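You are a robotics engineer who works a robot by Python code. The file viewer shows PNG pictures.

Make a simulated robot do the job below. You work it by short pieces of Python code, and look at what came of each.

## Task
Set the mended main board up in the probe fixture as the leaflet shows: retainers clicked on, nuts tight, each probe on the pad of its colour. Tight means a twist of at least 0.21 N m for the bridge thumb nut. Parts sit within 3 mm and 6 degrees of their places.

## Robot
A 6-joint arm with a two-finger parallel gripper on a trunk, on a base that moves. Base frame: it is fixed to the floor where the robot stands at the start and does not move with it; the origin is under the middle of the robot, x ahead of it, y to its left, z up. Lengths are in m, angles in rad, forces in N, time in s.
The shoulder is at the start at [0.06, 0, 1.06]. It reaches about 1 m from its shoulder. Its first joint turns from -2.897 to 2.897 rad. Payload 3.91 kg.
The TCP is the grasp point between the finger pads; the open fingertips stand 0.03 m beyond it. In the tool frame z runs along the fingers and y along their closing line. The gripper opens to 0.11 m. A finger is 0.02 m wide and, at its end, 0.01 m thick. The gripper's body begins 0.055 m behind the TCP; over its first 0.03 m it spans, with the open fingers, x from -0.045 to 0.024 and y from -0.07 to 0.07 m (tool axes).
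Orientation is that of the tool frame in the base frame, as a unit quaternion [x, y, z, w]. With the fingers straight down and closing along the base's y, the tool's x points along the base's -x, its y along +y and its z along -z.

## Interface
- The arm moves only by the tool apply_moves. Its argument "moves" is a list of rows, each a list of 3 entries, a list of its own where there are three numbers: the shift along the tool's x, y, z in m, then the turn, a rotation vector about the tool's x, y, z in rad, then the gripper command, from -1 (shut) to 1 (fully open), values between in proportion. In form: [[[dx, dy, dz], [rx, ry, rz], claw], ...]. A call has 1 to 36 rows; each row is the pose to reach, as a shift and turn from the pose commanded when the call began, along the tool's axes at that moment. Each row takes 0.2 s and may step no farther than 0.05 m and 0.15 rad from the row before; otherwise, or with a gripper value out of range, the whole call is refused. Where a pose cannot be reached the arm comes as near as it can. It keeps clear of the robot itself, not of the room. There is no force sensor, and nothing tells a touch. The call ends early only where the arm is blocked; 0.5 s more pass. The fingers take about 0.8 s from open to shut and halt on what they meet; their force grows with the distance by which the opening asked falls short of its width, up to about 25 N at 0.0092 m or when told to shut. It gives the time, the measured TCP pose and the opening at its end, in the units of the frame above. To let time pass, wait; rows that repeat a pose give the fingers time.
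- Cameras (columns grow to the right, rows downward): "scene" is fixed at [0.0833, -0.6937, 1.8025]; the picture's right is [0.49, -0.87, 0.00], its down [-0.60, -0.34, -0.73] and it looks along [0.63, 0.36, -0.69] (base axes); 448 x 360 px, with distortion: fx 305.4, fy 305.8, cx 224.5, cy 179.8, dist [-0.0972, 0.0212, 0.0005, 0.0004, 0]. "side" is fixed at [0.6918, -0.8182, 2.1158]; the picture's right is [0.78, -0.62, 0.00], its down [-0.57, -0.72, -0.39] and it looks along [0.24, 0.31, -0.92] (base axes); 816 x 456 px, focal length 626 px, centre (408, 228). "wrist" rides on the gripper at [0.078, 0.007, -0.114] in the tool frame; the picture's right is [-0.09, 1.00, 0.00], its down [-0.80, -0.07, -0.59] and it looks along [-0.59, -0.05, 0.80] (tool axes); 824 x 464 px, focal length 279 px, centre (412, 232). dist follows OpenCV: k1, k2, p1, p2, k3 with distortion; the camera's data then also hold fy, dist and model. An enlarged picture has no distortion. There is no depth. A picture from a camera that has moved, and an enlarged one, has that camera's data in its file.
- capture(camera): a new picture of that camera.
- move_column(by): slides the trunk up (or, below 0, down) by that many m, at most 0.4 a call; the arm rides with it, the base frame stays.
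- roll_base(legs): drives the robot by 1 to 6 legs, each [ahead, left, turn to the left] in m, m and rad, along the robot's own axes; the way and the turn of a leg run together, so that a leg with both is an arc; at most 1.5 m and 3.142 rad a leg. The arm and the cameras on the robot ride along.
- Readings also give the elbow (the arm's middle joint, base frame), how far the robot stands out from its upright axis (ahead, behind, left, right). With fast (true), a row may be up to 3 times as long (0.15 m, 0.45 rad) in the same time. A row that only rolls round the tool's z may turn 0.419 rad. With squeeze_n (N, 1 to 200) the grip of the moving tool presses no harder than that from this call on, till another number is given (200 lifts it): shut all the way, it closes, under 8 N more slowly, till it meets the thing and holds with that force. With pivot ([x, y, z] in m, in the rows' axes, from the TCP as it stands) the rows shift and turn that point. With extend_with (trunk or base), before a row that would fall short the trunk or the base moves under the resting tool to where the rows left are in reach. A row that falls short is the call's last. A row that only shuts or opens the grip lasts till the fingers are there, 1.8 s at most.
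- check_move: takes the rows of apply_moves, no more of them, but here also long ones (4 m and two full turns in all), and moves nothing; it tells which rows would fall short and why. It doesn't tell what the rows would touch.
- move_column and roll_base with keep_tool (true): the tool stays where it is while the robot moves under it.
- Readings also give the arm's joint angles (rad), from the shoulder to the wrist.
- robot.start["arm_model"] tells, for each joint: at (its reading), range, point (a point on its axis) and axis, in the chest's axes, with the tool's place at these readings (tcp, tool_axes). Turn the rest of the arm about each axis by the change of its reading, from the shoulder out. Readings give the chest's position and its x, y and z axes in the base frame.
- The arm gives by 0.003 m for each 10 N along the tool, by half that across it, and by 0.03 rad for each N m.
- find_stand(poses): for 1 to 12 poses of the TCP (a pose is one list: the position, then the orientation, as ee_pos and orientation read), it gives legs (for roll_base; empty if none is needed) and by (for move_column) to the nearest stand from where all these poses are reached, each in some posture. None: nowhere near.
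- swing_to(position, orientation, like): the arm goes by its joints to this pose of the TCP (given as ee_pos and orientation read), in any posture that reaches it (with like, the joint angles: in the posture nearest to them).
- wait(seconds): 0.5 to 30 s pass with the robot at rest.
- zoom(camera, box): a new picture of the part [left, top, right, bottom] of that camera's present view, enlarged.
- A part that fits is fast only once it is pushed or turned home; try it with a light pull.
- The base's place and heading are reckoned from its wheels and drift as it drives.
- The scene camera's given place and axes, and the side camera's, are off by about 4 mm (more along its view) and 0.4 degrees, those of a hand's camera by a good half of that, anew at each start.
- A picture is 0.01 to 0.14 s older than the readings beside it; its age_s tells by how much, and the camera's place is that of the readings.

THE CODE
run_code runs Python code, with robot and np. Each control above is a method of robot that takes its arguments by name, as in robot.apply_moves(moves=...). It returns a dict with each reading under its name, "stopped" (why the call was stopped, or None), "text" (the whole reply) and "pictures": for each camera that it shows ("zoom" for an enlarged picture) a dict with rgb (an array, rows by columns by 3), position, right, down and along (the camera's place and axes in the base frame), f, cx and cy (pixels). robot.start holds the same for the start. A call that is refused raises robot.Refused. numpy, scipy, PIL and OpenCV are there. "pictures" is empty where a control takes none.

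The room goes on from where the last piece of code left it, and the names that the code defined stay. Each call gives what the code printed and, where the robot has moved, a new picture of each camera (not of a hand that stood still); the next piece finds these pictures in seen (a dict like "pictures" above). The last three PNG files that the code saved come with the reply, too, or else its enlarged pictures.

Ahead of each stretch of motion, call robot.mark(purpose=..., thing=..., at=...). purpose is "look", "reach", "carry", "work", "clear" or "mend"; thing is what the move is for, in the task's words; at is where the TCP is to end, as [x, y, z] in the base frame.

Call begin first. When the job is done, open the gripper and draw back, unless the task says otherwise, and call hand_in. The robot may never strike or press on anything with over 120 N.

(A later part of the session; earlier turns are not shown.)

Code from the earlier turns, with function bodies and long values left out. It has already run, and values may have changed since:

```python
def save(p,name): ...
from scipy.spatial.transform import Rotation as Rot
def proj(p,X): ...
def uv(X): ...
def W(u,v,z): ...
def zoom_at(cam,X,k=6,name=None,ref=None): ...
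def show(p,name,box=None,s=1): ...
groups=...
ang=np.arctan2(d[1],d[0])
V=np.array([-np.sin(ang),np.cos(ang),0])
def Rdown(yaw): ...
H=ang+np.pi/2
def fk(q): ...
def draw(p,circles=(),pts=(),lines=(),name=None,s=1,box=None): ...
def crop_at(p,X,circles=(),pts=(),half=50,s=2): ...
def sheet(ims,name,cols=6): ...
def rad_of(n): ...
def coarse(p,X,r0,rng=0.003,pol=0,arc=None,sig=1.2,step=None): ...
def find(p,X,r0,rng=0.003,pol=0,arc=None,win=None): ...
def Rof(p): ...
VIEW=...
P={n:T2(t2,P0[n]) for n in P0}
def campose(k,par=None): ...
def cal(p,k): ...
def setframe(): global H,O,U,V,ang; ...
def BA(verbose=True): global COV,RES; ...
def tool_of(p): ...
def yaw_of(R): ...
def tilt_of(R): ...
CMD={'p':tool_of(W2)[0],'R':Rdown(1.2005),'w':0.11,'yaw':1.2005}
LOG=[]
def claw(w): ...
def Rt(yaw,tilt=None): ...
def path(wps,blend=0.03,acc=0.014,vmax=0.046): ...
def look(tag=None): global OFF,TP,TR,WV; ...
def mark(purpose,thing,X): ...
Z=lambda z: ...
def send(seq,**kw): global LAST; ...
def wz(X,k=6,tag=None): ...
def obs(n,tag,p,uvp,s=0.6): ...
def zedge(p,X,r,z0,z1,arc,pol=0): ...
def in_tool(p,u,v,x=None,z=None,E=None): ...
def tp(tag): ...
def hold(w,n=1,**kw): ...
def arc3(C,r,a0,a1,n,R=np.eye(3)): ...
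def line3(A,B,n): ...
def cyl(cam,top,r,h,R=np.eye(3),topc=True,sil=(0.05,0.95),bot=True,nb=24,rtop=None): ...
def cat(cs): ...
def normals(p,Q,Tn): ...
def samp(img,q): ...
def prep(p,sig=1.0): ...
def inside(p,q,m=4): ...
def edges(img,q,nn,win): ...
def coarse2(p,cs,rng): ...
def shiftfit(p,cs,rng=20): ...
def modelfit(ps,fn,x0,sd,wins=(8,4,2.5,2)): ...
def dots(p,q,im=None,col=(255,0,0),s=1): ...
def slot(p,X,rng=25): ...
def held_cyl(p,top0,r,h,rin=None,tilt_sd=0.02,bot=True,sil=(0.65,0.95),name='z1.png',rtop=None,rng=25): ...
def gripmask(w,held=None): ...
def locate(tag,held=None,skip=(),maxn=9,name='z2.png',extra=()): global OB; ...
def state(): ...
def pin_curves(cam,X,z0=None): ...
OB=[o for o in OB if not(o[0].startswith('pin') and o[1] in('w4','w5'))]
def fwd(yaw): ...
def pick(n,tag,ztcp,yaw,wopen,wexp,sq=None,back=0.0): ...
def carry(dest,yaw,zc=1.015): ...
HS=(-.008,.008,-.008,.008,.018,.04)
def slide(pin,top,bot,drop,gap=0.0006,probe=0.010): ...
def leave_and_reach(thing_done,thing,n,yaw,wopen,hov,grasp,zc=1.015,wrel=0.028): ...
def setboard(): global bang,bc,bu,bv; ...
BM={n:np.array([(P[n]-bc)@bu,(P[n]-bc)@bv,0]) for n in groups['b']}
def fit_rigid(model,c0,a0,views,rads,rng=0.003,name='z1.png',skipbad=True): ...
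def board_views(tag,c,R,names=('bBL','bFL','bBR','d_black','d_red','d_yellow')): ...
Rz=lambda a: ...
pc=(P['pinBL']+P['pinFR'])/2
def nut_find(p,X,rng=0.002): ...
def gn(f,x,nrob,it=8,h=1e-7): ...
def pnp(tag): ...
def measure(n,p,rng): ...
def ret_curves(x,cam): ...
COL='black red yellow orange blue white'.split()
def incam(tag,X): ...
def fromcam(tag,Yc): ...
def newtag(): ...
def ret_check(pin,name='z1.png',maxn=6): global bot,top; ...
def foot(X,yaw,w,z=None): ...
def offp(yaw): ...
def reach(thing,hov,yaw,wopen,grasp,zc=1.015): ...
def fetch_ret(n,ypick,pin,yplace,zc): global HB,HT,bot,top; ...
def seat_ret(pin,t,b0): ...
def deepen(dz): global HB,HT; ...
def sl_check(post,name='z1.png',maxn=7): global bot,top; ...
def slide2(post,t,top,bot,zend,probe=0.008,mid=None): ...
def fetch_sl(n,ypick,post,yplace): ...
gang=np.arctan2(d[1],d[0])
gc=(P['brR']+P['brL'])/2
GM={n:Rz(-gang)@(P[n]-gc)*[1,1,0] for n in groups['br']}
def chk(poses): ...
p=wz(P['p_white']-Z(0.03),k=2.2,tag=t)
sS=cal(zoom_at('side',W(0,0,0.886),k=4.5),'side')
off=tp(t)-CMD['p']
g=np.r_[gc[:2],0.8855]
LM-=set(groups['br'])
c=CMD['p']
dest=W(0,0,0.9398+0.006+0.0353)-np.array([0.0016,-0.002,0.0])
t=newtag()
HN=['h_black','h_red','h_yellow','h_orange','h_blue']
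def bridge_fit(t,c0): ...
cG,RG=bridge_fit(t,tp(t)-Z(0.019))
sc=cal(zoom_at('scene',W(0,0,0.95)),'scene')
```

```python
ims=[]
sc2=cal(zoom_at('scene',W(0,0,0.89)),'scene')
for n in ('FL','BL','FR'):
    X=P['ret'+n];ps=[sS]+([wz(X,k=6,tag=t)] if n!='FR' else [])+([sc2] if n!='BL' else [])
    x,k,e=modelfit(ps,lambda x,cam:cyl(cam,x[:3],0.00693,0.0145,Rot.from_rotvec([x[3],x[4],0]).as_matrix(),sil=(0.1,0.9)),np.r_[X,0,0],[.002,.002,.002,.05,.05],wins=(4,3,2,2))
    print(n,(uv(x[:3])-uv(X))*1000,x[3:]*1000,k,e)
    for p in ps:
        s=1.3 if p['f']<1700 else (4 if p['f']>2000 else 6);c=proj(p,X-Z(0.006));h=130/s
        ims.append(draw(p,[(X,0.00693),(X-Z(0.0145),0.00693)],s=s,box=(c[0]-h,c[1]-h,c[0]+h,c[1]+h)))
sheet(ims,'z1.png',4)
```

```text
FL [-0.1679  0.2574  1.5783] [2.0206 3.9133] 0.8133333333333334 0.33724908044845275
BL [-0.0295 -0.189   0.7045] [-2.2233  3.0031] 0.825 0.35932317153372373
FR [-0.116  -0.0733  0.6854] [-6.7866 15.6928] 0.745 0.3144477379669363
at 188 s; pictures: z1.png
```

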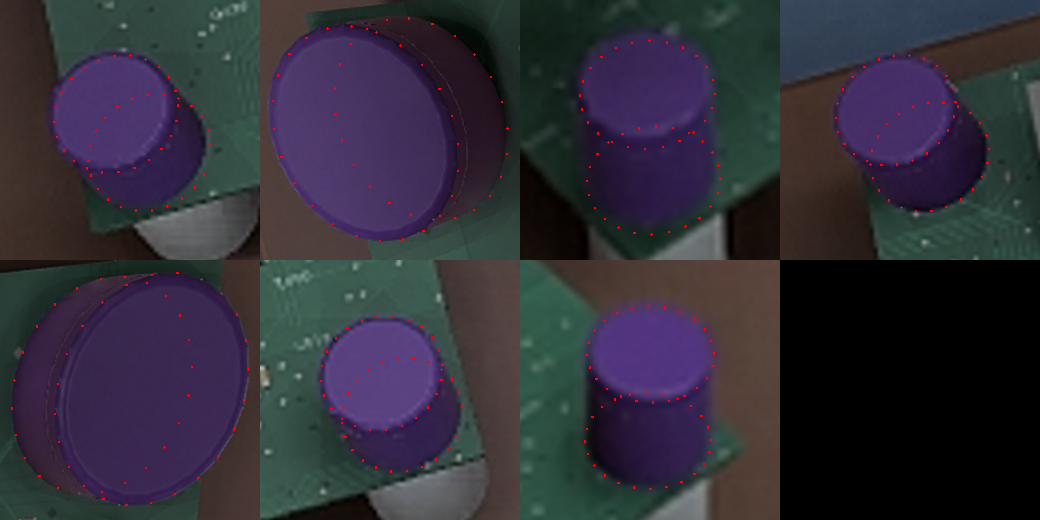

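```python
def avgzoom(cam,X,n=6,tag=None):
    ps=[zoom_at(cam,X) if cam!='wrist' else wz(X) for i in range(n)];p=dict(ps[0]);p['rgb']=np.mean([q['rgb'].astype(float) for q in ps],0);return cal(p,tag or cam)
scA=avgzoom('scene',W(0,-0.02,0.89))
cB2,RB2=fit_rigid(BM,np.r_[pc[:2],0.8857],ang,[(sS,['d_'+c for c in COL]),(scA,['d_'+c for c in COL if c not in('blue','yellow')])],rad_of,name=None)
def corner(n):
    su=-1 if n[1]=='L' else 1;sv=-1 if n[0]=='F' else 1;f=lambda a,b:np.r_[(cB2+RB2@np.array([a,b,0]))[:2],0.8857]
    return [line3(f(su*.078,sv*.066),f(su*.078,sv*.035),24),line3(f(su*.077,sv*.067),f(su*.05,sv*.067),24)],f(su*.078,sv*.067)
ims=[]
for n,ps in (('FL',[sS,scA]),('FR',[sS,scA]),('BL',[sS]),('BR',[sS])):
    for p in ps:
        X=P['ret'+n];cs,C=corner(n);shb,kb,qb=shiftfit(p,cs,rng=2)
        shr,kr,qr=shiftfit(p,cyl(p['position'],X,0.00693,0.0145,sil=(0.1,0.9)),rng=4)
        e=proj(p,X+Z(0.001))-proj(p,X)
        print(n,'side' if p is sS else 'scene','board px',shb.round(2),round(kb,2),'ret px',shr.round(2),round(kr,2),'px/mm',e.round(2),'height mm',round(shr@e/(e@e),2),'rel board',round((shr-shb)@e/(e@e),2))
        s=5 if p is sS else 7;c=proj(p,X-Z(0.012));h=190/s
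        ims.append(draw(p,s=s,pts=[C,X],box=(c[0]-h,c[1]-h,c[0]+h,c[1]+h)))
sheet(ims,'z1.png',3)
```

```text
rigid [-0.0001  0.0007  0.8854] yaw mrad -0.4 slope u,v mrad [-0.4 -2.2] sd [ 0.09  0.14  0.29 11.36  8.3   3.06] [('d_black', 0.1), ('d_red', 0.1), ('d_yellow', 0.1), ('d_orange', 0.1), ('d_blue', 0.2), ('d_white', 0.1), ('d_black', 0.1), ('d_red', 0.1), ('d_orange', 0.1), ('d_white', 0.0)]
FL side board px [0.29 0.77] 0.83 ret px [-1.47 -1.05] 0.78 px/mm [-0.58 -0.68] height mm 1.97 rel board 2.84
FL scene board px [0.01 1.06] 0.92 ret px [-0.78 -1.41] 0.9 px/mm [-0.07 -0.99] height mm 1.48 rel board 2.54
FR side board px [-0.01  0.81] 0.94 ret px [-0.72 -0.04] 0.59 px/mm [-0.36 -0.73] height mm 0.43 rel board 1.32
FR scene board px [0.29 0.62] 0.85 ret px [-0.17 -0.2 ] 0.88 px/mm [ 0.03 -1.  ] height mm 0.19 rel board 0.8
BL side board px [0.19 0.2 ] 0.85 ret px [-0.43 -0.13] 0.92 px/mm [-0.6  -0.81] height mm 0.36 rel board 0.63
BR side board px [0.04 0.16] 0.98 ret px [-0.32 -0.11] 0.82 px/mm [-0.42 -0.85] height mm 0.26 rel board 0.43
at 188 s; pictures: z1.png
```

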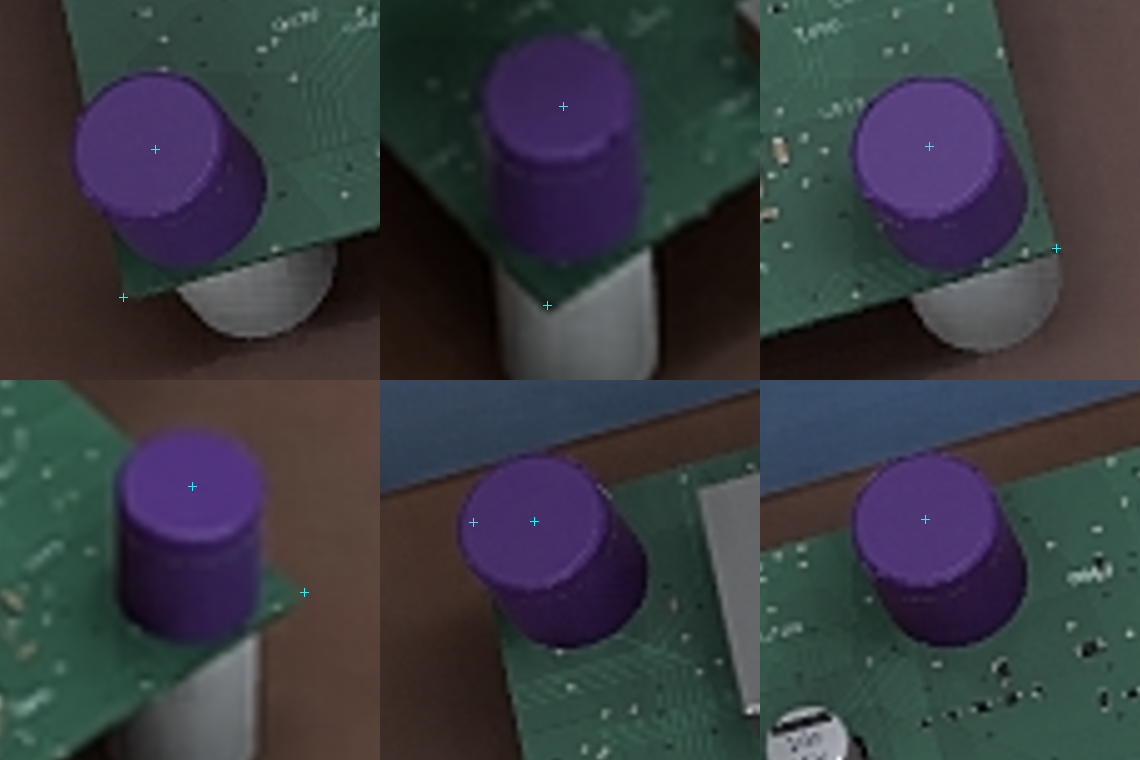

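```python
# stored close-ups (from the landmark fits) that also show this retainer
X=P['retFL'];ims=[]
for o in OB:
    if o[1] in VIEW and VIEW[o[1]][2] is not None and int(o[1][1:])>=39:
        p=cal(o[2],o[1])
        if (X-p['position'])@p['along']>0.03 and inside(p,proj(p,X)[None],30).all(): print(o[0],o[1],proj(p,X).round())
for i,l in enumerate(LOG[-20:]): print(len(LOG)-20+i,(l[0]*1000).round(1),l[6])
print({k:(uv(tp(k))*1000).round(2) for k in ('w38','w39','w40','w41')})
```

```text
retFL w56 [411. 197.]
34 [ 643.  -280.8  934.4] [-0.63, 0.84, 0.0, 1.326, 0.007, 0.976, 2.19]
35 [ 642.7 -281.   923.3] [-0.632, 0.857, 0.0, 1.33, 0.005, 0.955, 2.194]
36 [ 642.7 -281.   914.3] [-0.63, 0.864, 0.0, 1.33, 0.007, 0.948, 2.19]
37 [ 642.7 -281.   922.3] [-0.63, 0.859, 0.0, 1.335, 0.009, 0.944, 2.189]
38 [ 642.7 -281.   922.3] [-0.634, 0.857, 0.0, 1.335, -0.003, 0.948, 2.199]
39 [1391.8 -816.5  926.6] [1.072, 1.047, 0.0, 0.92, -0.003, 1.169, 0.077]
40 [1392.3 -816.   887. ] [1.07, 1.107, 0.0, 0.92, -0.003, 1.117, 0.079]
41 [ 775.  -330.9  936.6] [-0.401, 0.745, 0.0, 1.51, -0.005, 0.887, 1.97]
42 [ 775.3 -331.   924.5] [-0.4, 0.768, 0.0, 1.513, -0.003, 0.862, 1.965]
43 [ 775.3 -331.   916. ] [-0.401, 0.775, 0.0, 1.513, -0.003, 0.853, 1.967]
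44 [ 775.3 -331.   924.4] [-0.4, 0.77, 0.0, 1.517, -0.002, 0.857, 1.965]
45 [ 775.3 -331.   924.4] [-0.4, 0.77, 0.0, 1.515, -0.002, 0.859, 1.965]
46 [1229.4 -558.7  946.2] [0.583, 0.846, 0.0, 1.267, -0.003, 1.03, 0.112]
47 [ 822.9 -286.8 1001.8] [-0.312, 0.74, 0.0, 1.286, -0.003, 1.117, 1.508]
48 [ 822.  -287.3  921.6] [-0.314, 0.853, 0.0, 1.349, -0.005, 0.939, 1.513]
49 [1445.6 -748.5  946.2] [0.986, 1.175, 0.0, 0.592, -0.003, 1.377, 0.155]
50 [ 636.2 -215.8 1001.8] [-0.618, 0.871, 0.0, 1.033, -0.002, 1.236, 1.81]
51 [ 635.8 -214.4  921.2] [-0.618, 0.979, 0.0, 1.08, -0.002, 1.084, 1.812]
52 [ 898.5 -592.1  931.4] [0.028, 0.449, 0.0, 2.117, 0.005, 0.579, 1.506]
53 [ 729.9 -251.1  981.1] [-0.476, 0.813, 0.0, 1.211, -0.002, 1.115, 2.042]
{'w38': array([-70.89, -58.59, 924.11]), 'w39': array([-70.25, -58.46, 921.07]), 'w40': array([-70.21, -58.45, 921.07]), 'w41': array([-70.02, -58.6 , 922.99])}
at 188 s; pictures: none, as the robot has not moved
```

```python
gcmd=g-off
mark('mend','bridge',g)
c=CMD['p']
send(path([(np.r_[c[:2],1.012],ang,0),(np.r_[gcmd[:2],1.012],gang,0),(gcmd+Z(0.012),gang,0,0.03),(gcmd+Z(0.0002),gang,0,0.006)],blend=0.035,acc=0.009,vmax=0.036))
t=newtag();look(t);print((TP-g)*1000)
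sS2=avgzoom('side',W(-0.01,0,0.89),3)
for n in ('FL','FR','BL','BR'):
    X=P['ret'+n];p=sS2;shr,kr,qr=shiftfit(p,cyl(p['position'],X,0.00693,0.0145,sil=(0.1,0.9)),rng=4);e=proj(p,X+Z(0.001))-proj(p,X);print(n,shr.round(2),kr,round(shr@e/(e@e),2))
show(sS2,'z1.png',s=1.6)
```

```text
t 192.7 tcp uvz [ 0.2783 -0.2636  0.8828] meas-cmd mm [-0.44 -3.29  0.06] rot mrad [-5.4  0.6 -2.4] ee-cam [1.07 1.67 0.97] grip 0.0521 q [0.031, 0.606, 0.0, 2.159, -0.007, 0.38, 1.511] chest z 1.0596
[-2.7768 -4.1426 -2.6651]
FL [-2.1  -1.39] 0.6060606060606061 2.03
FR [-0.96 -0.12] 0.6 0.49
BL [-0.62 -0.12] 0.96 0.35
BR [-0.4  -0.25] 0.84 0.32
at 193 s; pictures: scene, wrist, side, z1.png
```

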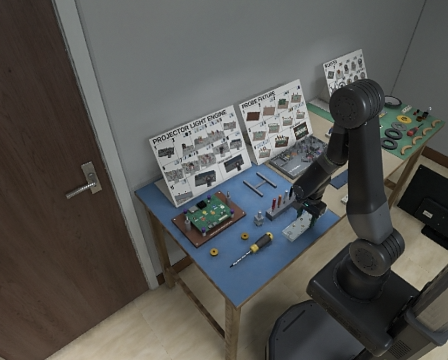

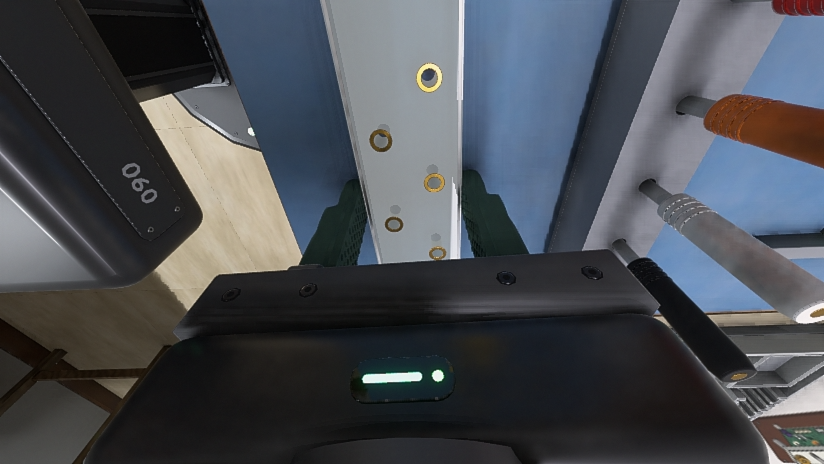

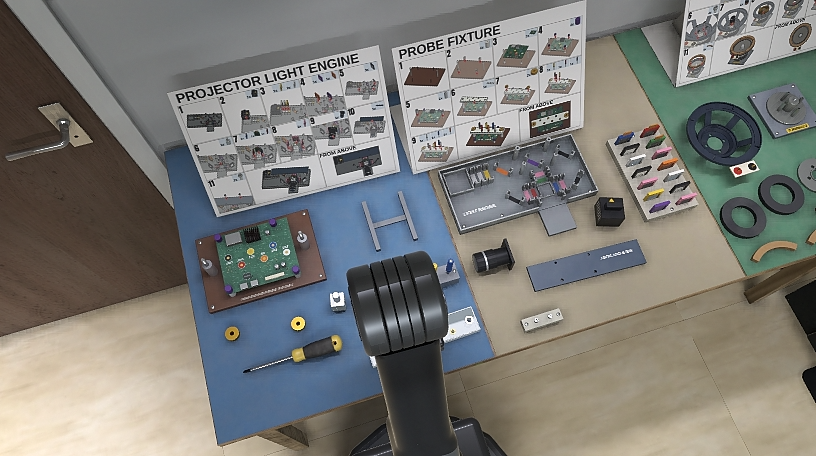

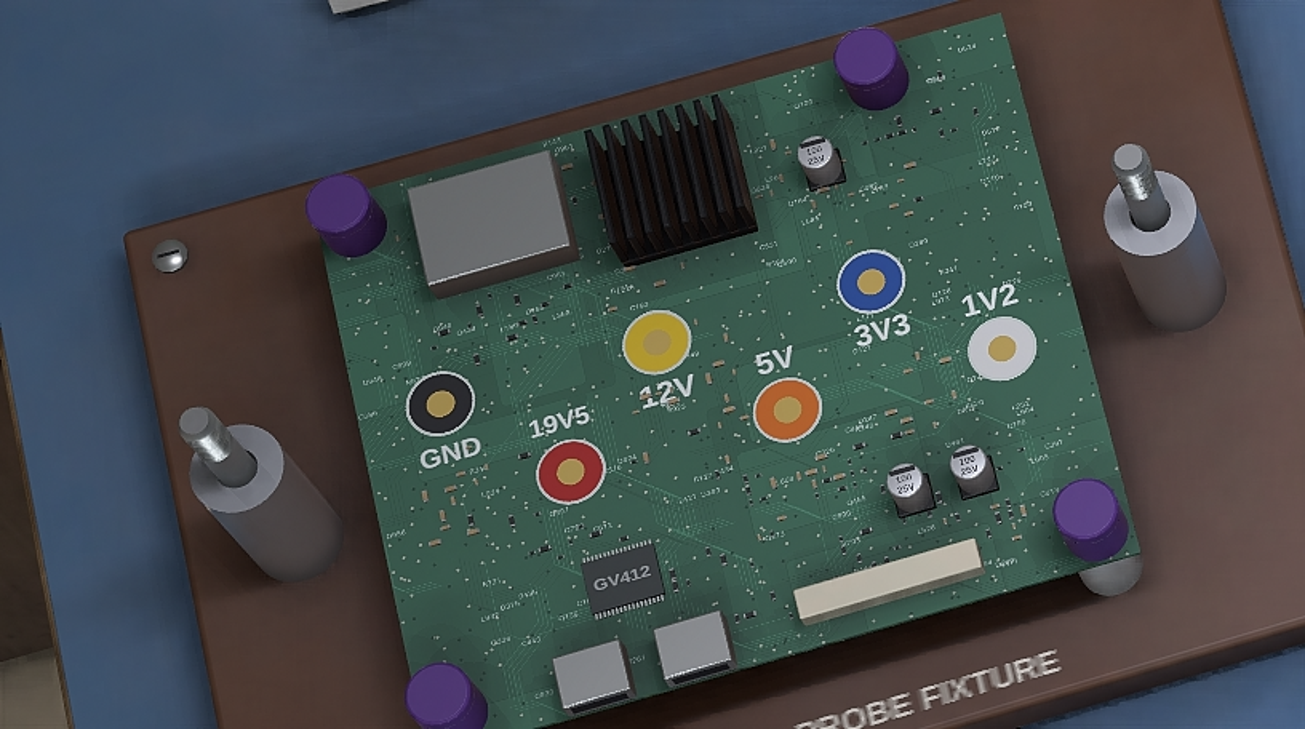

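```python
Y=H-np.pi/2
hold(0.068)
LM.discard('retFL')
mark('mend','retainer',np.r_[P['pinFL'][:2],0.9225])
c=CMD['p'];hov=np.r_[P['pinFL'][:2],0.952]
send(path([(np.r_[c[:2],1.005],gang,0.068),(np.r_[hov[:2],1.005],Y,0.028),(hov-np.array([0.0023,-0.0018,0.0006]),Y,0.028)],blend=0.03))
t=newtag();look(t);locate(t,name=None)
p=wz(P['retFL'],k=6,tag=t);X=P['retFL']
x,k,e=modelfit([p,sS2,scA],lambda x,cam:cyl(cam,x[:3],0.00693,0.0145,Rot.from_rotvec([x[3],x[4],0]).as_matrix(),sil=(0.1,0.9)),np.r_[X+Z(0.0015),0,0],[.002,.002,.002,.05,.05],wins=(4,3,2,2));print((uv(x[:3])-uv(X))*1000,x[3:]*1000,k)
pb=wz(P['retBL'],k=6,tag=t)
x2,k,e=modelfit([pb,sS2],lambda x,cam:cyl(cam,x[:3],0.00693,0.0145,Rot.from_rotvec([x[3],x[4],0]).as_matrix(),sil=(0.1,0.9)),np.r_[P['retBL'],0,0],[.002,.002,.002,.05,.05],wins=(4,3,2,2));print((uv(x2[:3])-uv(P['retBL']))*1000,x2[3:]*1000,k)
sheet([draw(p,[(X+Z(0.0003),0.00693),(X-Z(0.0142),0.00693)],s=2,box=(262,82,562,382)),draw(pb,[(P['retBL']+Z(0.0003),0.00693),(P['retBL']-Z(0.0142),0.00693)],s=2,box=(262,82,562,382))],'z1.png',2)
P['retFLx']=x[:3]
```

```text
t 197.4 tcp uvz [-0.0711 -0.057   0.9504] meas-cmd mm [ 1.94  0.48 -0.97] rot mrad [-3.9 -4.2 -5.3] ee-cam [-1.26  0.87  1.27] grip 0.0277 q [-0.632, 0.817, 0.0, 1.312, -0.002, 1.014, 2.199] chest z 1.0606
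located w58 {'postL': 0.9, 'd_black2': 1.0, 'scrFL': 0.8, 'nut0': 0.8, 'retBL': 0.9, 'scrBL': 1.0} dropped [] tcp [-0.0703 -0.0577  0.9513] +- [0.11 0.08 0.17] cal-cmd [ 2.49 -0.44 -0.15]
[-0.1108  0.003   1.7156] [ 7.8876 12.3781] 0.8133333333333334
[-0.0524 -0.1676  0.3985] [-0.5561  7.7074] 0.92
at 197 s; pictures: scene, wrist, side, z1.png
```

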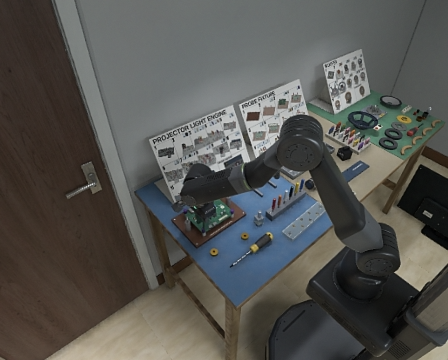

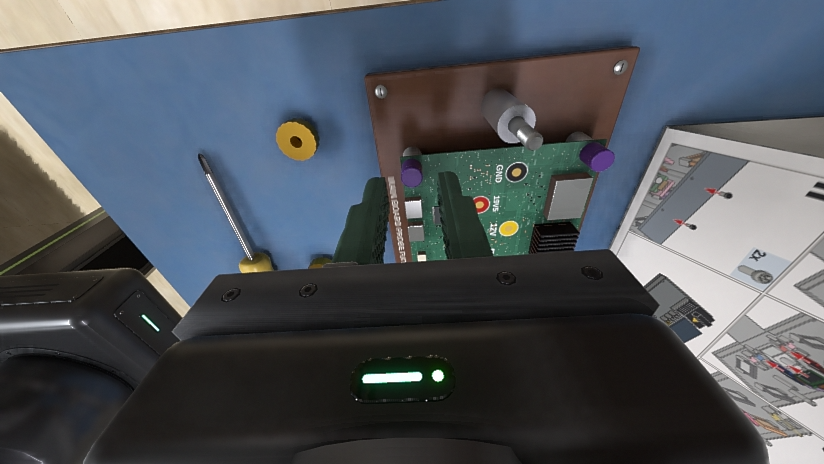

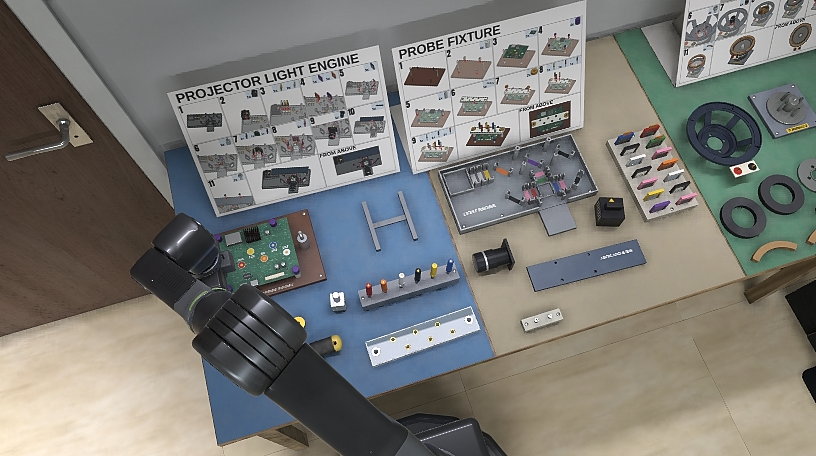

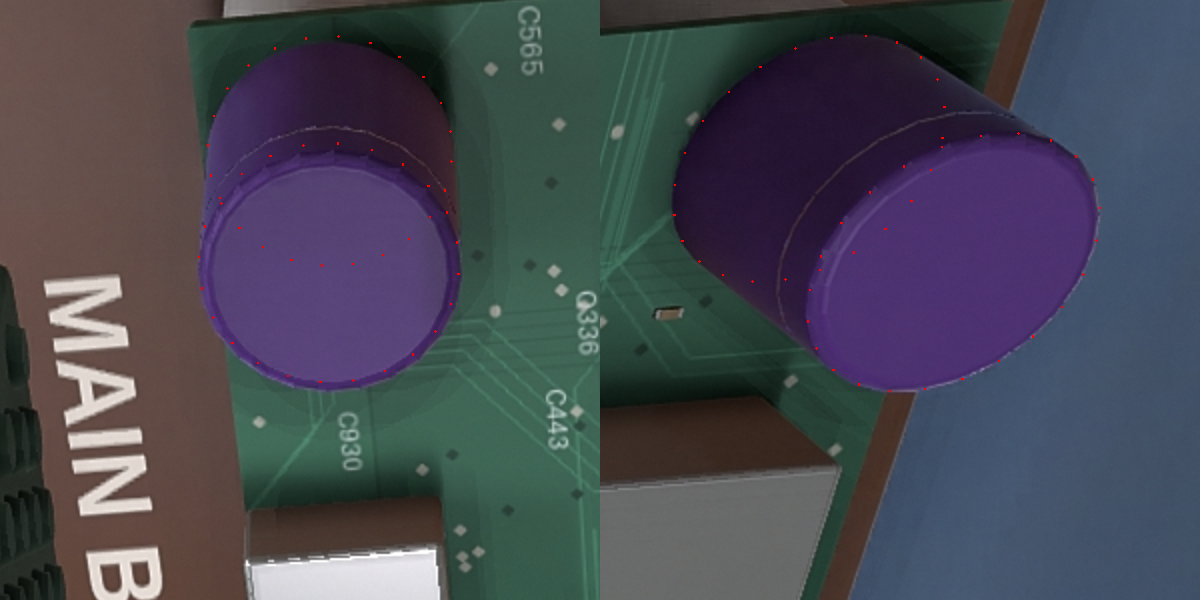

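```python
pick('retFLx',t,0.9232,Y,0.026,0.014)
t=newtag();look(t);locate(t,held=HS,name=None,maxn=6)
p=wz(TP+Z(-0.034),k=6,tag=t);top,bot=held_cyl(p,P['retFLx'],0.00693,0.0145,sil=None,name=None)
ray_=bot-campose(t)[0];sh_=ray_/ray_[2]*(P['retFLx'][2]-0.0145-bot[2]);print(sh_[2]);HT,HB=incam(t,top+sh_),incam(t,bot+sh_)
zg=tp(t)[2];cG_=CMD['p'].copy()
send([(cG_+Z(s),CMD['R'],0,Y) for s in (0.001,0.003)])
t,b0=ret_check('pinFL');print('rose',(tp(t)[2]-zg)*1000)
```

```text
grip 0.0132
t 199.8 tcp uvz [-0.0704 -0.0587  0.9242] meas-cmd mm [ 2.33 -0.08  0.89] rot mrad [ 2.1  1.2 -4.8] ee-cam [-1.36  1.64 -0.24] grip 0.0132 q [-0.632, 0.853, 0.0, 1.34, 0.002, 0.942, 2.199] chest z 1.0606
located w59 {'postL': 0.1, 'd_black2': 1.3, 'scrFL': 0.4, 'nut0': 0.6, 'retBL': 0.7, 'scrBL': 1.8} dropped [] tcp [-0.0692 -0.0594  0.9232] +- [0.09 0.06 0.13] cal-cmd [ 3.21 -1.13 -0.17]
held top [-0.0699 -0.0599  0.9016] bottom [-0.0699 -0.0595  0.8871] lean uv mrad [ -0.7 -26.3] fit 0.85 0.27
0.0003532548465683405
t 200.7 tcp uvz [-0.072  -0.0588  0.925 ] meas-cmd mm [ 0.82  0.38 -1.35] rot mrad [ 3.3 -0.2 -7.2] ee-cam [ 1.16 -0.52  2.  ] grip 0.0132 q [-0.634, 0.848, 0.0, 1.342, -0.002, 0.944, 2.201] chest z 1.0596
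located w60 {'postL': 0.5, 'd_black2': 1.4, 'scrFL': 0.7, 'nut0': 0.4, 'retBL': 1.1, 'scrBL': 0.9} dropped [] tcp [-0.0694 -0.0596  0.9254] +- [0.09 0.07 0.13] cal-cmd [ 2.96 -1.27 -0.92]
held top [-0.0701 -0.0601  0.9039] bottom [-0.0701 -0.0596  0.8894] lean uv mrad [  3.4 -37.7] fit 0.71 0.5
if unslipped: bottom above board mm 3.96 off pin [-0.19 -0.66] slip px [-0.3  0.2] [ 1.  -0.5] lag z mm -0.92
rose 2.2452891844410017
at 201 s; pictures: scene, wrist, side, z1.png
```

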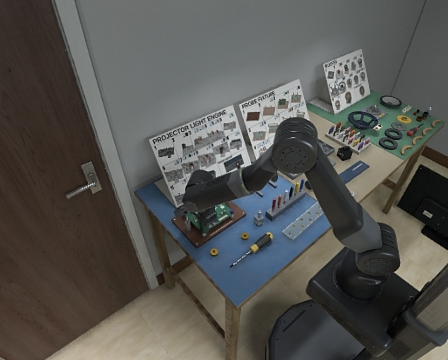

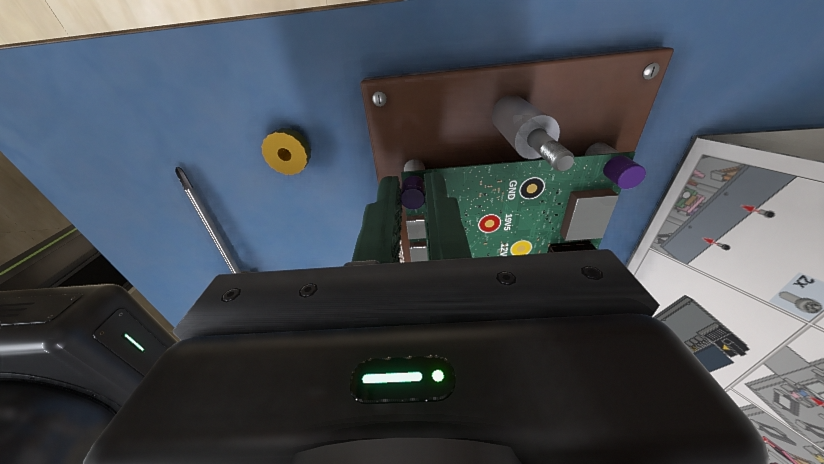

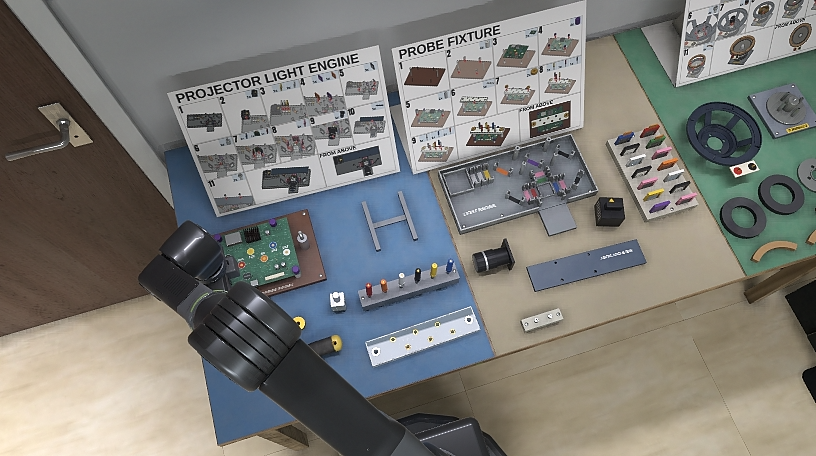

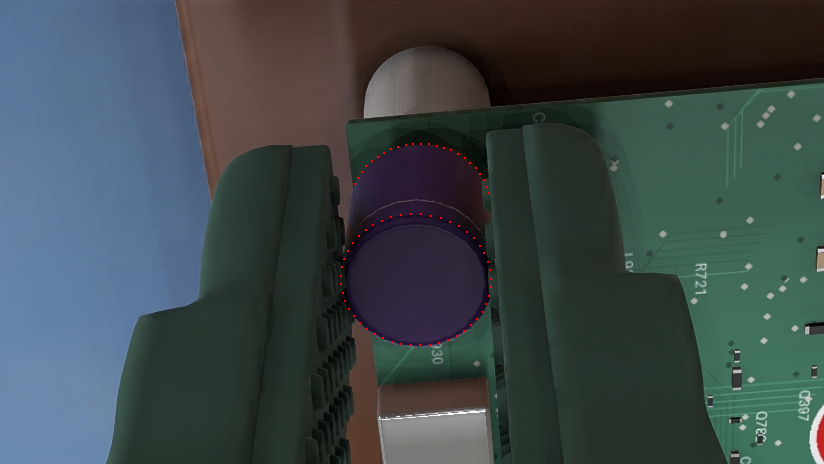

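```python
c=CMD['p'];d=P['pinFL']-(0.5*b0+0.5*fromcam(t,HT));d[2]=0;print(d*1000)
send([(c+d*f+Z(s),CMD['R'],0,Y) for s,f in ((0.003,0.5),(0.006,1),(0.0075,1))])
t,b0=ret_check('pinFL',name=None)
d=P['pinFL']-(0.7*b0+0.3*fromcam(t,HT));d[2]=0;c0=CMD['p']+d;h0=b0[2]-0.8860
send([(c0-Z(s),CMD['R'],0,Y) for s in (0.0005,0.003,0.006,h0-0.002)])
t,b=ret_check('pinFL',name=None);lagN=(tp(t)-CMD['p'])[2]
d=P['pinFL']-(0.5*b+0.5*fromcam(t,HT));d[2]=0;cH=CMD['p']+d*0.7-Z(b[2]-0.8860)
send([(cH-Z(s),CMD['R'],0,Y) for s in (0.0,0.002,0.0045,0.006)])
t1,b1=ret_check('pinFL');z1=tp(t1)[2]
```

```text
[0.4986 0.7316 0.    ]
t 201.4 tcp uvz [-0.0707 -0.0591  0.9324] meas-cmd mm [ 1.37 -1.09 -1.49] rot mrad [ 0.7  3.  -3.6] ee-cam [-0.09 -0.28 -0.96] grip 0.0132 q [-0.632, 0.84, 0.0, 1.333, 0.002, 0.967, 2.197] chest z 1.0596
located w61 {'postL': 0.3, 'd_black2': 1.2, 'scrFL': 0.6, 'nut0': 0.7, 'retBL': 0.4, 'scrBL': 2.1} dropped [] tcp [-0.069  -0.0594  0.9329] +- [0.1  0.07 0.14] cal-cmd [ 2.88 -1.93 -0.96]
held top [-0.0695 -0.06    0.911 ] bottom [-0.0695 -0.0596  0.8965] lean uv mrad [  2.6 -27.3] fit 0.72 0.37
if unslipped: bottom above board mm 11.43 off pin [ 0.12 -0.58] slip px [-0.4  0.2] [0.  0.2] lag z mm -0.96
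t 202.5 tcp uvz [-0.0702 -0.0598  0.924 ] meas-cmd mm [ 1.53 -2.54 -0.72] rot mrad [-0.4  1.6 -5.6] ee-cam [-1.08  1.59  1.1 ] grip 0.0132 q [-0.63, 0.852, 0.0, 1.339, 0.002, 0.948, 2.196] chest z 1.0596
located w62 {'postL': 0.9, 'd_red2': 0.8, 'd_black2': 1.2, 'scrFL': 0.6, 'nut0': 0.6, 'retBL': 0.4} dropped [] tcp [-0.0688 -0.059   0.9248] +- [0.09 0.06 0.13] cal-cmd [ 3.05 -2.32  0.09]
held top [-0.0696 -0.0596  0.9033] bottom [-0.0696 -0.0592  0.8888] lean uv mrad [  3.  -26.3] fit 0.78 0.35
if unslipped: bottom above board mm 3.35 off pin [ 0.32 -0.19] slip px [-0. -0.] [ 0.2 -0.4] lag z mm 0.09
t 203.5 tcp uvz [-0.0704 -0.0586  0.9208] meas-cmd mm [ 1.8  -1.72  5.12] rot mrad [ 1.2  2.3 -4.7] ee-cam [-0.44  0.55  1.1 ] grip 0.0132 q [-0.63, 0.86, 0.0, 1.333, 0.002, 0.944, 2.197] chest z 1.0609
located w63 {'postL': 0.1, 'd_black2': 1.2, 'scrFL': 0.6, 'nut0': 0.7, 'retBL': 0.5, 'scrBL': 1.7} dropped [] tcp [-0.0692 -0.0586  0.9218] +- [0.09 0.06 0.13] cal-cmd [ 2.94 -2.09  6.08]
held top [-0.0698 -0.059   0.9002] bottom [-0.0698 -0.059   0.8857] lean uv mrad [-0.3 -0.4] fit 0.88 0.26
if unslipped: bottom above board mm 0.29 off pin [-0.1   0.27] slip px [0.8 0.6] [-2.8  1.1] lag z mm 6.08
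at 204 s; pictures: scene, wrist, side, z1.png
```

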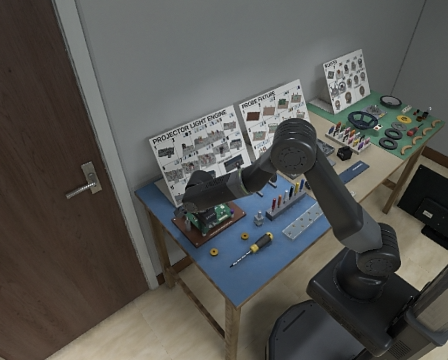

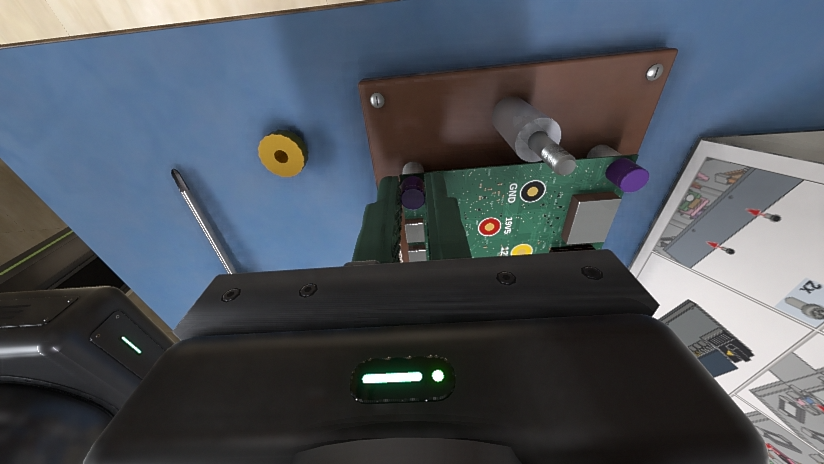

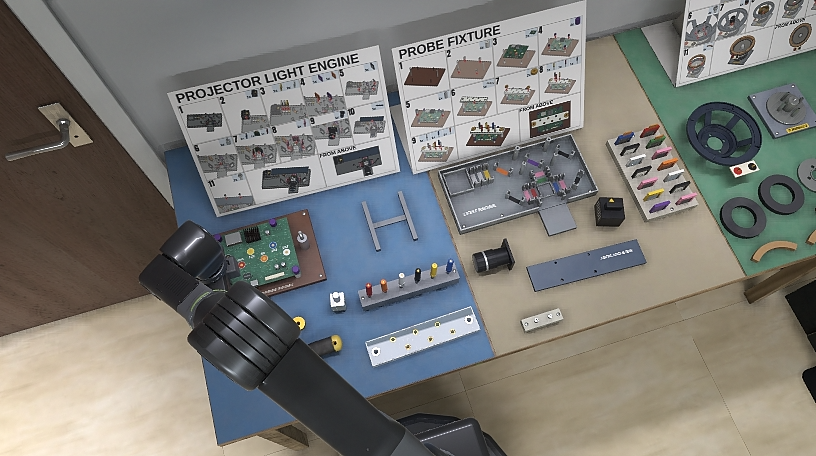

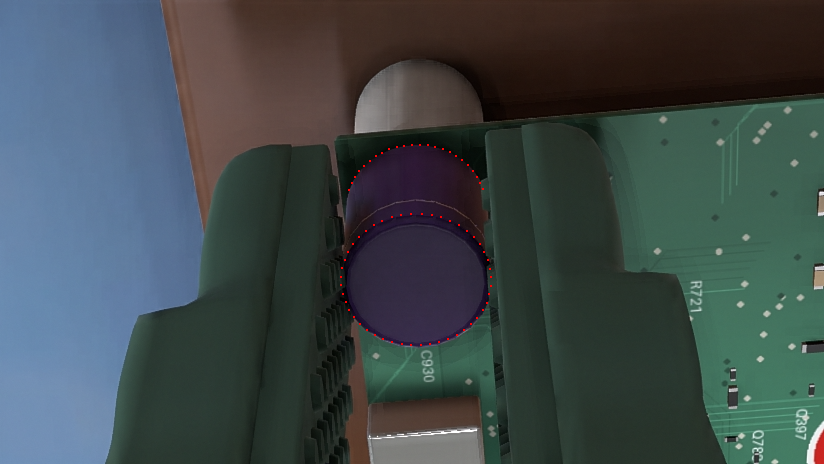

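```python
cN=np.r_[CMD['p'][:2],z1]
send([(cN+Z(s),CMD['R'],0,Y) for s in (-0.0025,0.0005,0.0018)])
t2,b2=ret_check('pinFL',name=None);print('rose under pull mm',(tp(t2)[2]-z1)*1000)
assert tp(t2)[2]-z1<0.0003
send([(cN-Z(0.0004),CMD['R'],0,Y)]);mark('clear','retainer',CMD['p']+Z(0.05));hold(0.026)
t=newtag();look(t);locate(t,held=HS,name=None,maxn=6)
p=wz(P['retFL'],k=6,tag=t);X=P['retFL']
x,k,e=modelfit([p],lambda x,cam:cyl(cam,np.r_[X[:2],x[0]],0.00693,0.0145,sil=(0.1,0.9)),[X[2]],[.002],wins=(8,4,2,2));print('height over nominal mm',(x[0]-X[2])*1000,k)
draw(p,[(X+Z(0.0003),0.00693),(X-Z(0.0142),0.00693)],s=2,box=(262,82,562,382),name='z1.png')
```

```text
t 204.2 tcp uvz [-0.0705 -0.0587  0.923 ] meas-cmd mm [ 1.74 -1.77 -0.55] rot mrad [-1.9 -0.7 -4.7] ee-cam [-0.38  0.8  -1.11] grip 0.0132 q [-0.63, 0.859, 0.0, 1.333, 0.002, 0.949, 2.197] chest z 1.0599
located w64 {'postL': 0.8, 'd_black2': 1.1, 'scrFL': 0.3, 'nut0': 0.6, 'retBL': 1.0, 'scrBL': 1.6} dropped [] tcp [-0.0694 -0.0585  0.9219] +- [0.09 0.06 0.13] cal-cmd [ 2.83 -1.98 -1.7 ]
held top [-0.0699 -0.059   0.9003] bottom [-0.0698 -0.0591  0.8858] lean uv mrad [-2.1  5.1] fit 0.88 0.28
if unslipped: bottom above board mm 0.39 off pin [-0.12  0.25] slip px [1.  0.9] [-3.2  1.2] lag z mm -1.7
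rose under pull mm 0.10095009385768794
t 205.4 tcp uvz [-0.071  -0.0588  0.9204] meas-cmd mm [ 1.22 -1.72 -1.01] rot mrad [-0.6 -1.8 -6.1] ee-cam [-0.96  2.85  1.15] grip 0.0261 q [-0.632, 0.86, 0.0, 1.335, -0.002, 0.946, 2.201] chest z 1.0602
located w65 {'postL': 0.3, 'd_black2': 1.4, 'scrFL': 0.6, 'nut0': 0.7, 'retBL': 1.1, 'scrBL': 1.4} dropped [] tcp [-0.0698 -0.0584  0.9209] +- [0.09 0.06 0.13] cal-cmd [ 2.47 -1.71 -0.44]
height over nominal mm 0.23721272857779585 0.95
at 205 s; pictures: scene, wrist, side, z1.png
```

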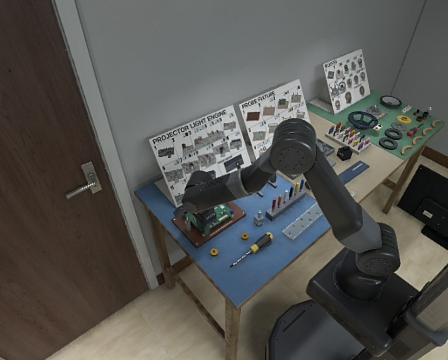

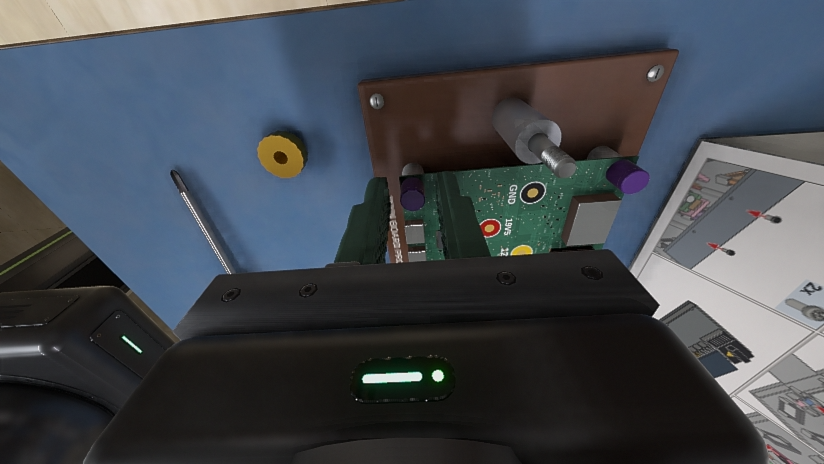

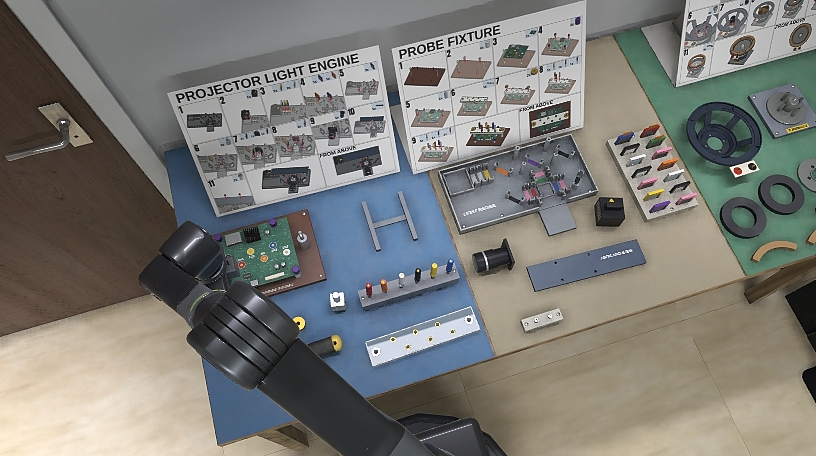

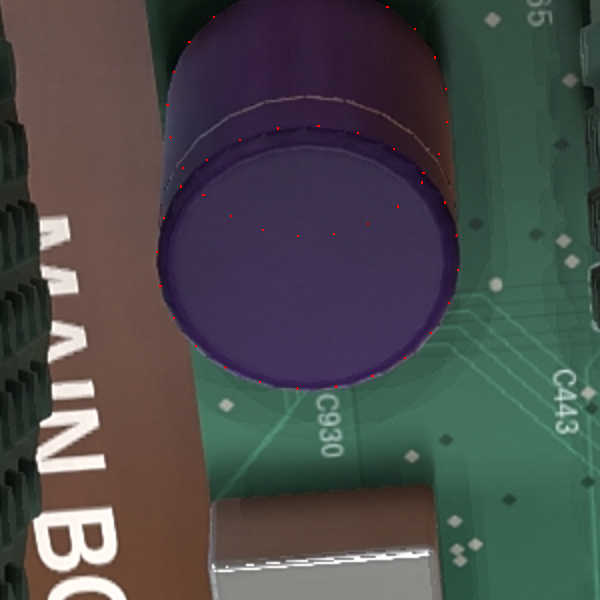

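```python
for n in ('BL','BR','FL','FR'): P['ret'+n][2]=0.9005;LM.add('ret'+n)
sG=cal(zoom_at('side',gc),'side');sG2=cal(zoom_at('scene',gc),'scene')
c_,R_=fit_rigid(GM,gc-V*0.003,gang,[(sG,list(GM)),(sG2,['brL','brR'])],rad_of,rng=0.004,name=None)
gc=np.r_[c_[:2],P['brL'][2]];gang=np.arctan2(R_[1,0],R_[0,0]);print(uv(gc),gang-ang)
for n in GM: P[n+'2']=gc+Rz(gang)@GM[n];LM.add(n+'2')
mark('reach','bridge',gc+Z(0.019));c=CMD['p'];hov=gc+Z(0.06)-np.array([0.001,-0.001,0.0015])
send(path([(np.r_[c[:2],1.005],Y,0.03),(np.r_[hov[:2],1.005],gang,0.07),(hov,gang,0.07)],blend=0.03))
t=newtag();look(t);locate(t,maxn=7,name=None)
sS2=avgzoom('side',W(-0.005,-0.012,0.89),3)
def ret_heights(p,ns=('FL','FR','BL','BR')):
    for n in ns:
        X=P['ret'+n];shr,kr,qr=shiftfit(p,cyl(p['position'],X,0.00693,0.0145,sil=(0.1,0.9)),rng=4);e=proj(p,X+Z(0.001))-proj(p,X);print(n,shr.round(2),round(kr,2),'height mm',round(shr@e/(e@e),2))
ret_heights(sS2);ret_heights(avgzoom('scene',W(0,0,0.89),3))
show(sS2,'z1.png',s=1.4)
```

```text
rigid [ 0.2805 -0.2619  0.8659] yaw mrad 28.2 slope u,v mrad [2.4 6.8] sd [ 0.13  0.12  0.63 17.85  7.61  1.37] [('brL', 0.1), ('brR', 0.2), ('h_black', 0.3), ('h_red', 0.1), ('h_yellow', 0.2), ('h_orange', 0.2), ('h_blue', 0.1), ('h_white', 0.2), ('brL', 0.5)]
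[ 0.2805 -0.2619  0.8664] 0.028215592161102587
t 209.4 tcp uvz [ 0.2796 -0.2612  0.9268] meas-cmd mm [ 0.45 -0.08  1.86] rot mrad [-4.2 -2.3 -2.2] ee-cam [ 0.71  0.06 -0.7 ] grip 0.0692 q [0.035, 0.466, 0.0, 2.135, -0.005, 0.543, 1.504] chest z 1.0584
located w66 {'h_yellow2': 0.7, 'h_orange2': 0.3, 'h_red2': 0.4, 'h_blue2': 0.3, 'h_black2': 0.2, 'h_white2': 0.4} dropped [] tcp [ 0.2812 -0.2607  0.9268] +- [0.09 0.08 0.19] cal-cmd [ 2.07 -0.2   1.82]
FL [-0.6   0.05] 0.7 height mm 0.3
FR [-0.86  0.17] 0.53 height mm 0.21
BL [-0.3   0.12] 0.88 height mm 0.06
BR [-0.11  0.03] 0.9 height mm 0.02
FL [-0.34 -0.46] 0.8 height mm 0.48
FR [-0.1  -0.26] 0.9 height mm 0.26
BL [-0.35  0.07] 0.91 height mm -0.03
BR [-0.1   0.15] 0.99 height mm -0.14
at 209 s; pictures: scene, wrist, side, z1.png
```

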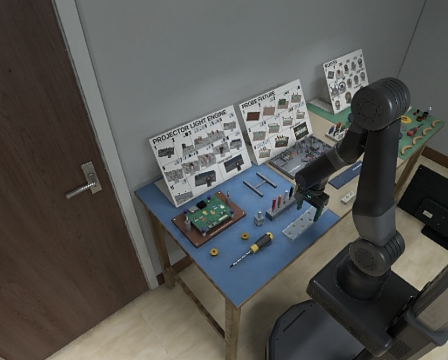

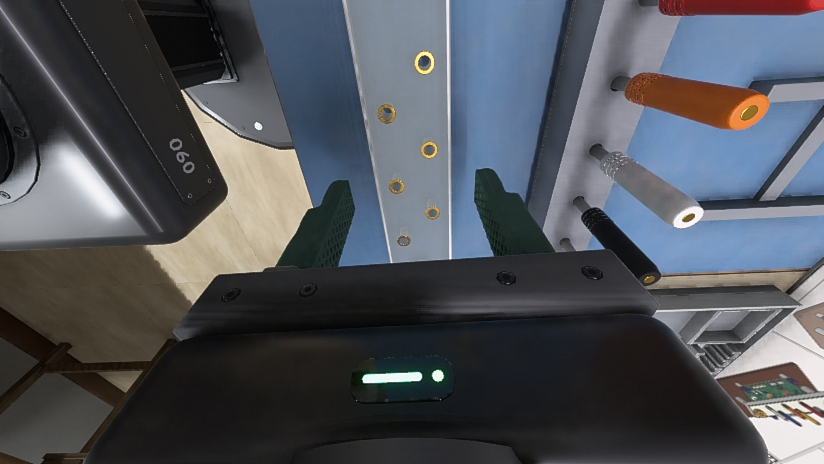

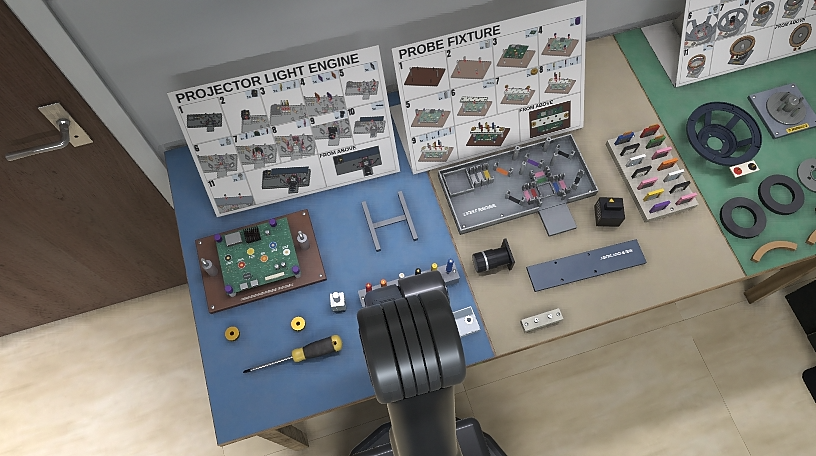

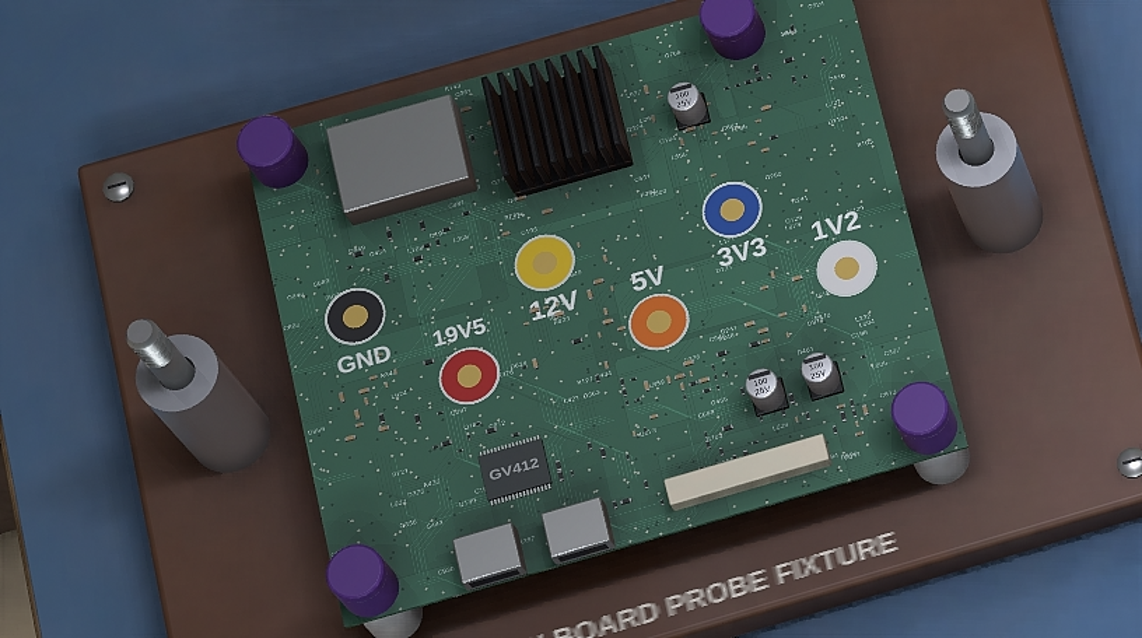

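```python
off=tp(t)-CMD['p']-Z(0.0015);g=np.r_[gc[:2],0.8848]
send(path([(g-off,gang,0.066,0.02)]));hold(0.0);print(LAST['gripper_width'])
assert 0.048<LAST['gripper_width']<0.053
LM-={n+'2' for n in GM}
mark('carry','bridge',W(0,0,0.945))
c=CMD['p'];dest=W(0,0,0.9398+0.004+0.0345)-np.array([0.001,-0.0022,0.0008])
send(path([(np.r_[c[:2],1.012],gang,0),(np.r_[dest[:2],1.012],ang,0),(dest,ang,0,0.02)],blend=0.035,acc=0.009,vmax=0.036))
def bridge_check(zrel=0.018):
    global cG,RG
    t=newtag();look(t);locate(t,skip=[n for n in LM if n.startswith(('post','d_'))],name=None)
    cG,RG=bridge_fit(t,tp(t)-Z(zrel))
    sc=cal(zoom_at('scene',cG-Z(0.01)),'scene');draw(sc,[(cG+RG@GM[n],0.00875) for n in('brL','brR')],name='z1.png',s=2.5)
    for n,m in (('brL','postL'),('brR','postR')):
        X=cG+RG@GM[n];cc,rad,e,k=find(sc,X,0.00875,0.002);print(n,'wrist',(uv(X)-uv(P[m]))*1000,'scene',(uv(cc)-uv(P[m]))*1000,k)
    return t
t=bridge_check()
```

```text
0.052
t 216.5 tcp uvz [0.     0.0025 0.9769] meas-cmd mm [ 1.89  0.12 -0.61] rot mrad [-1.8  2.5  0.2] ee-cam [-0.59  0.44  1.51] grip 0.052 q [-0.469, 0.824, 0.0, 1.206, 0.003, 1.112, 2.032] chest z 1.0596
located w67 {'retBL': 0.6, 'retFL': 0.6, 'nut0': 0.6, 'nut1': 0.6} dropped [] tcp [0.0008 0.0023 0.9775] +- [0.11 0.13 0.23] cal-cmd [ 2.55 -0.31  0.03]
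rigid [0.0007 0.0018 0.9587] yaw mrad 1.8 slope u,v mrad [1.3 3. ] sd [0.09 0.06 0.21 8.49 4.32 1.09] [('h_black', 0.3), ('h_red', 0.3), ('h_yellow', 0.4), ('h_orange', 0.3), ('h_blue', 0.3)]
brL wrist [ 0.6873  1.5667 18.7546] scene [ 0.5075  2.1804 18.7546] 1.0
brR wrist [ 0.809   1.9352 19.0033] scene [ 0.441   1.8415 19.0033] 0.9583333333333334
at 217 s; pictures: scene, wrist, side, z1.png
```

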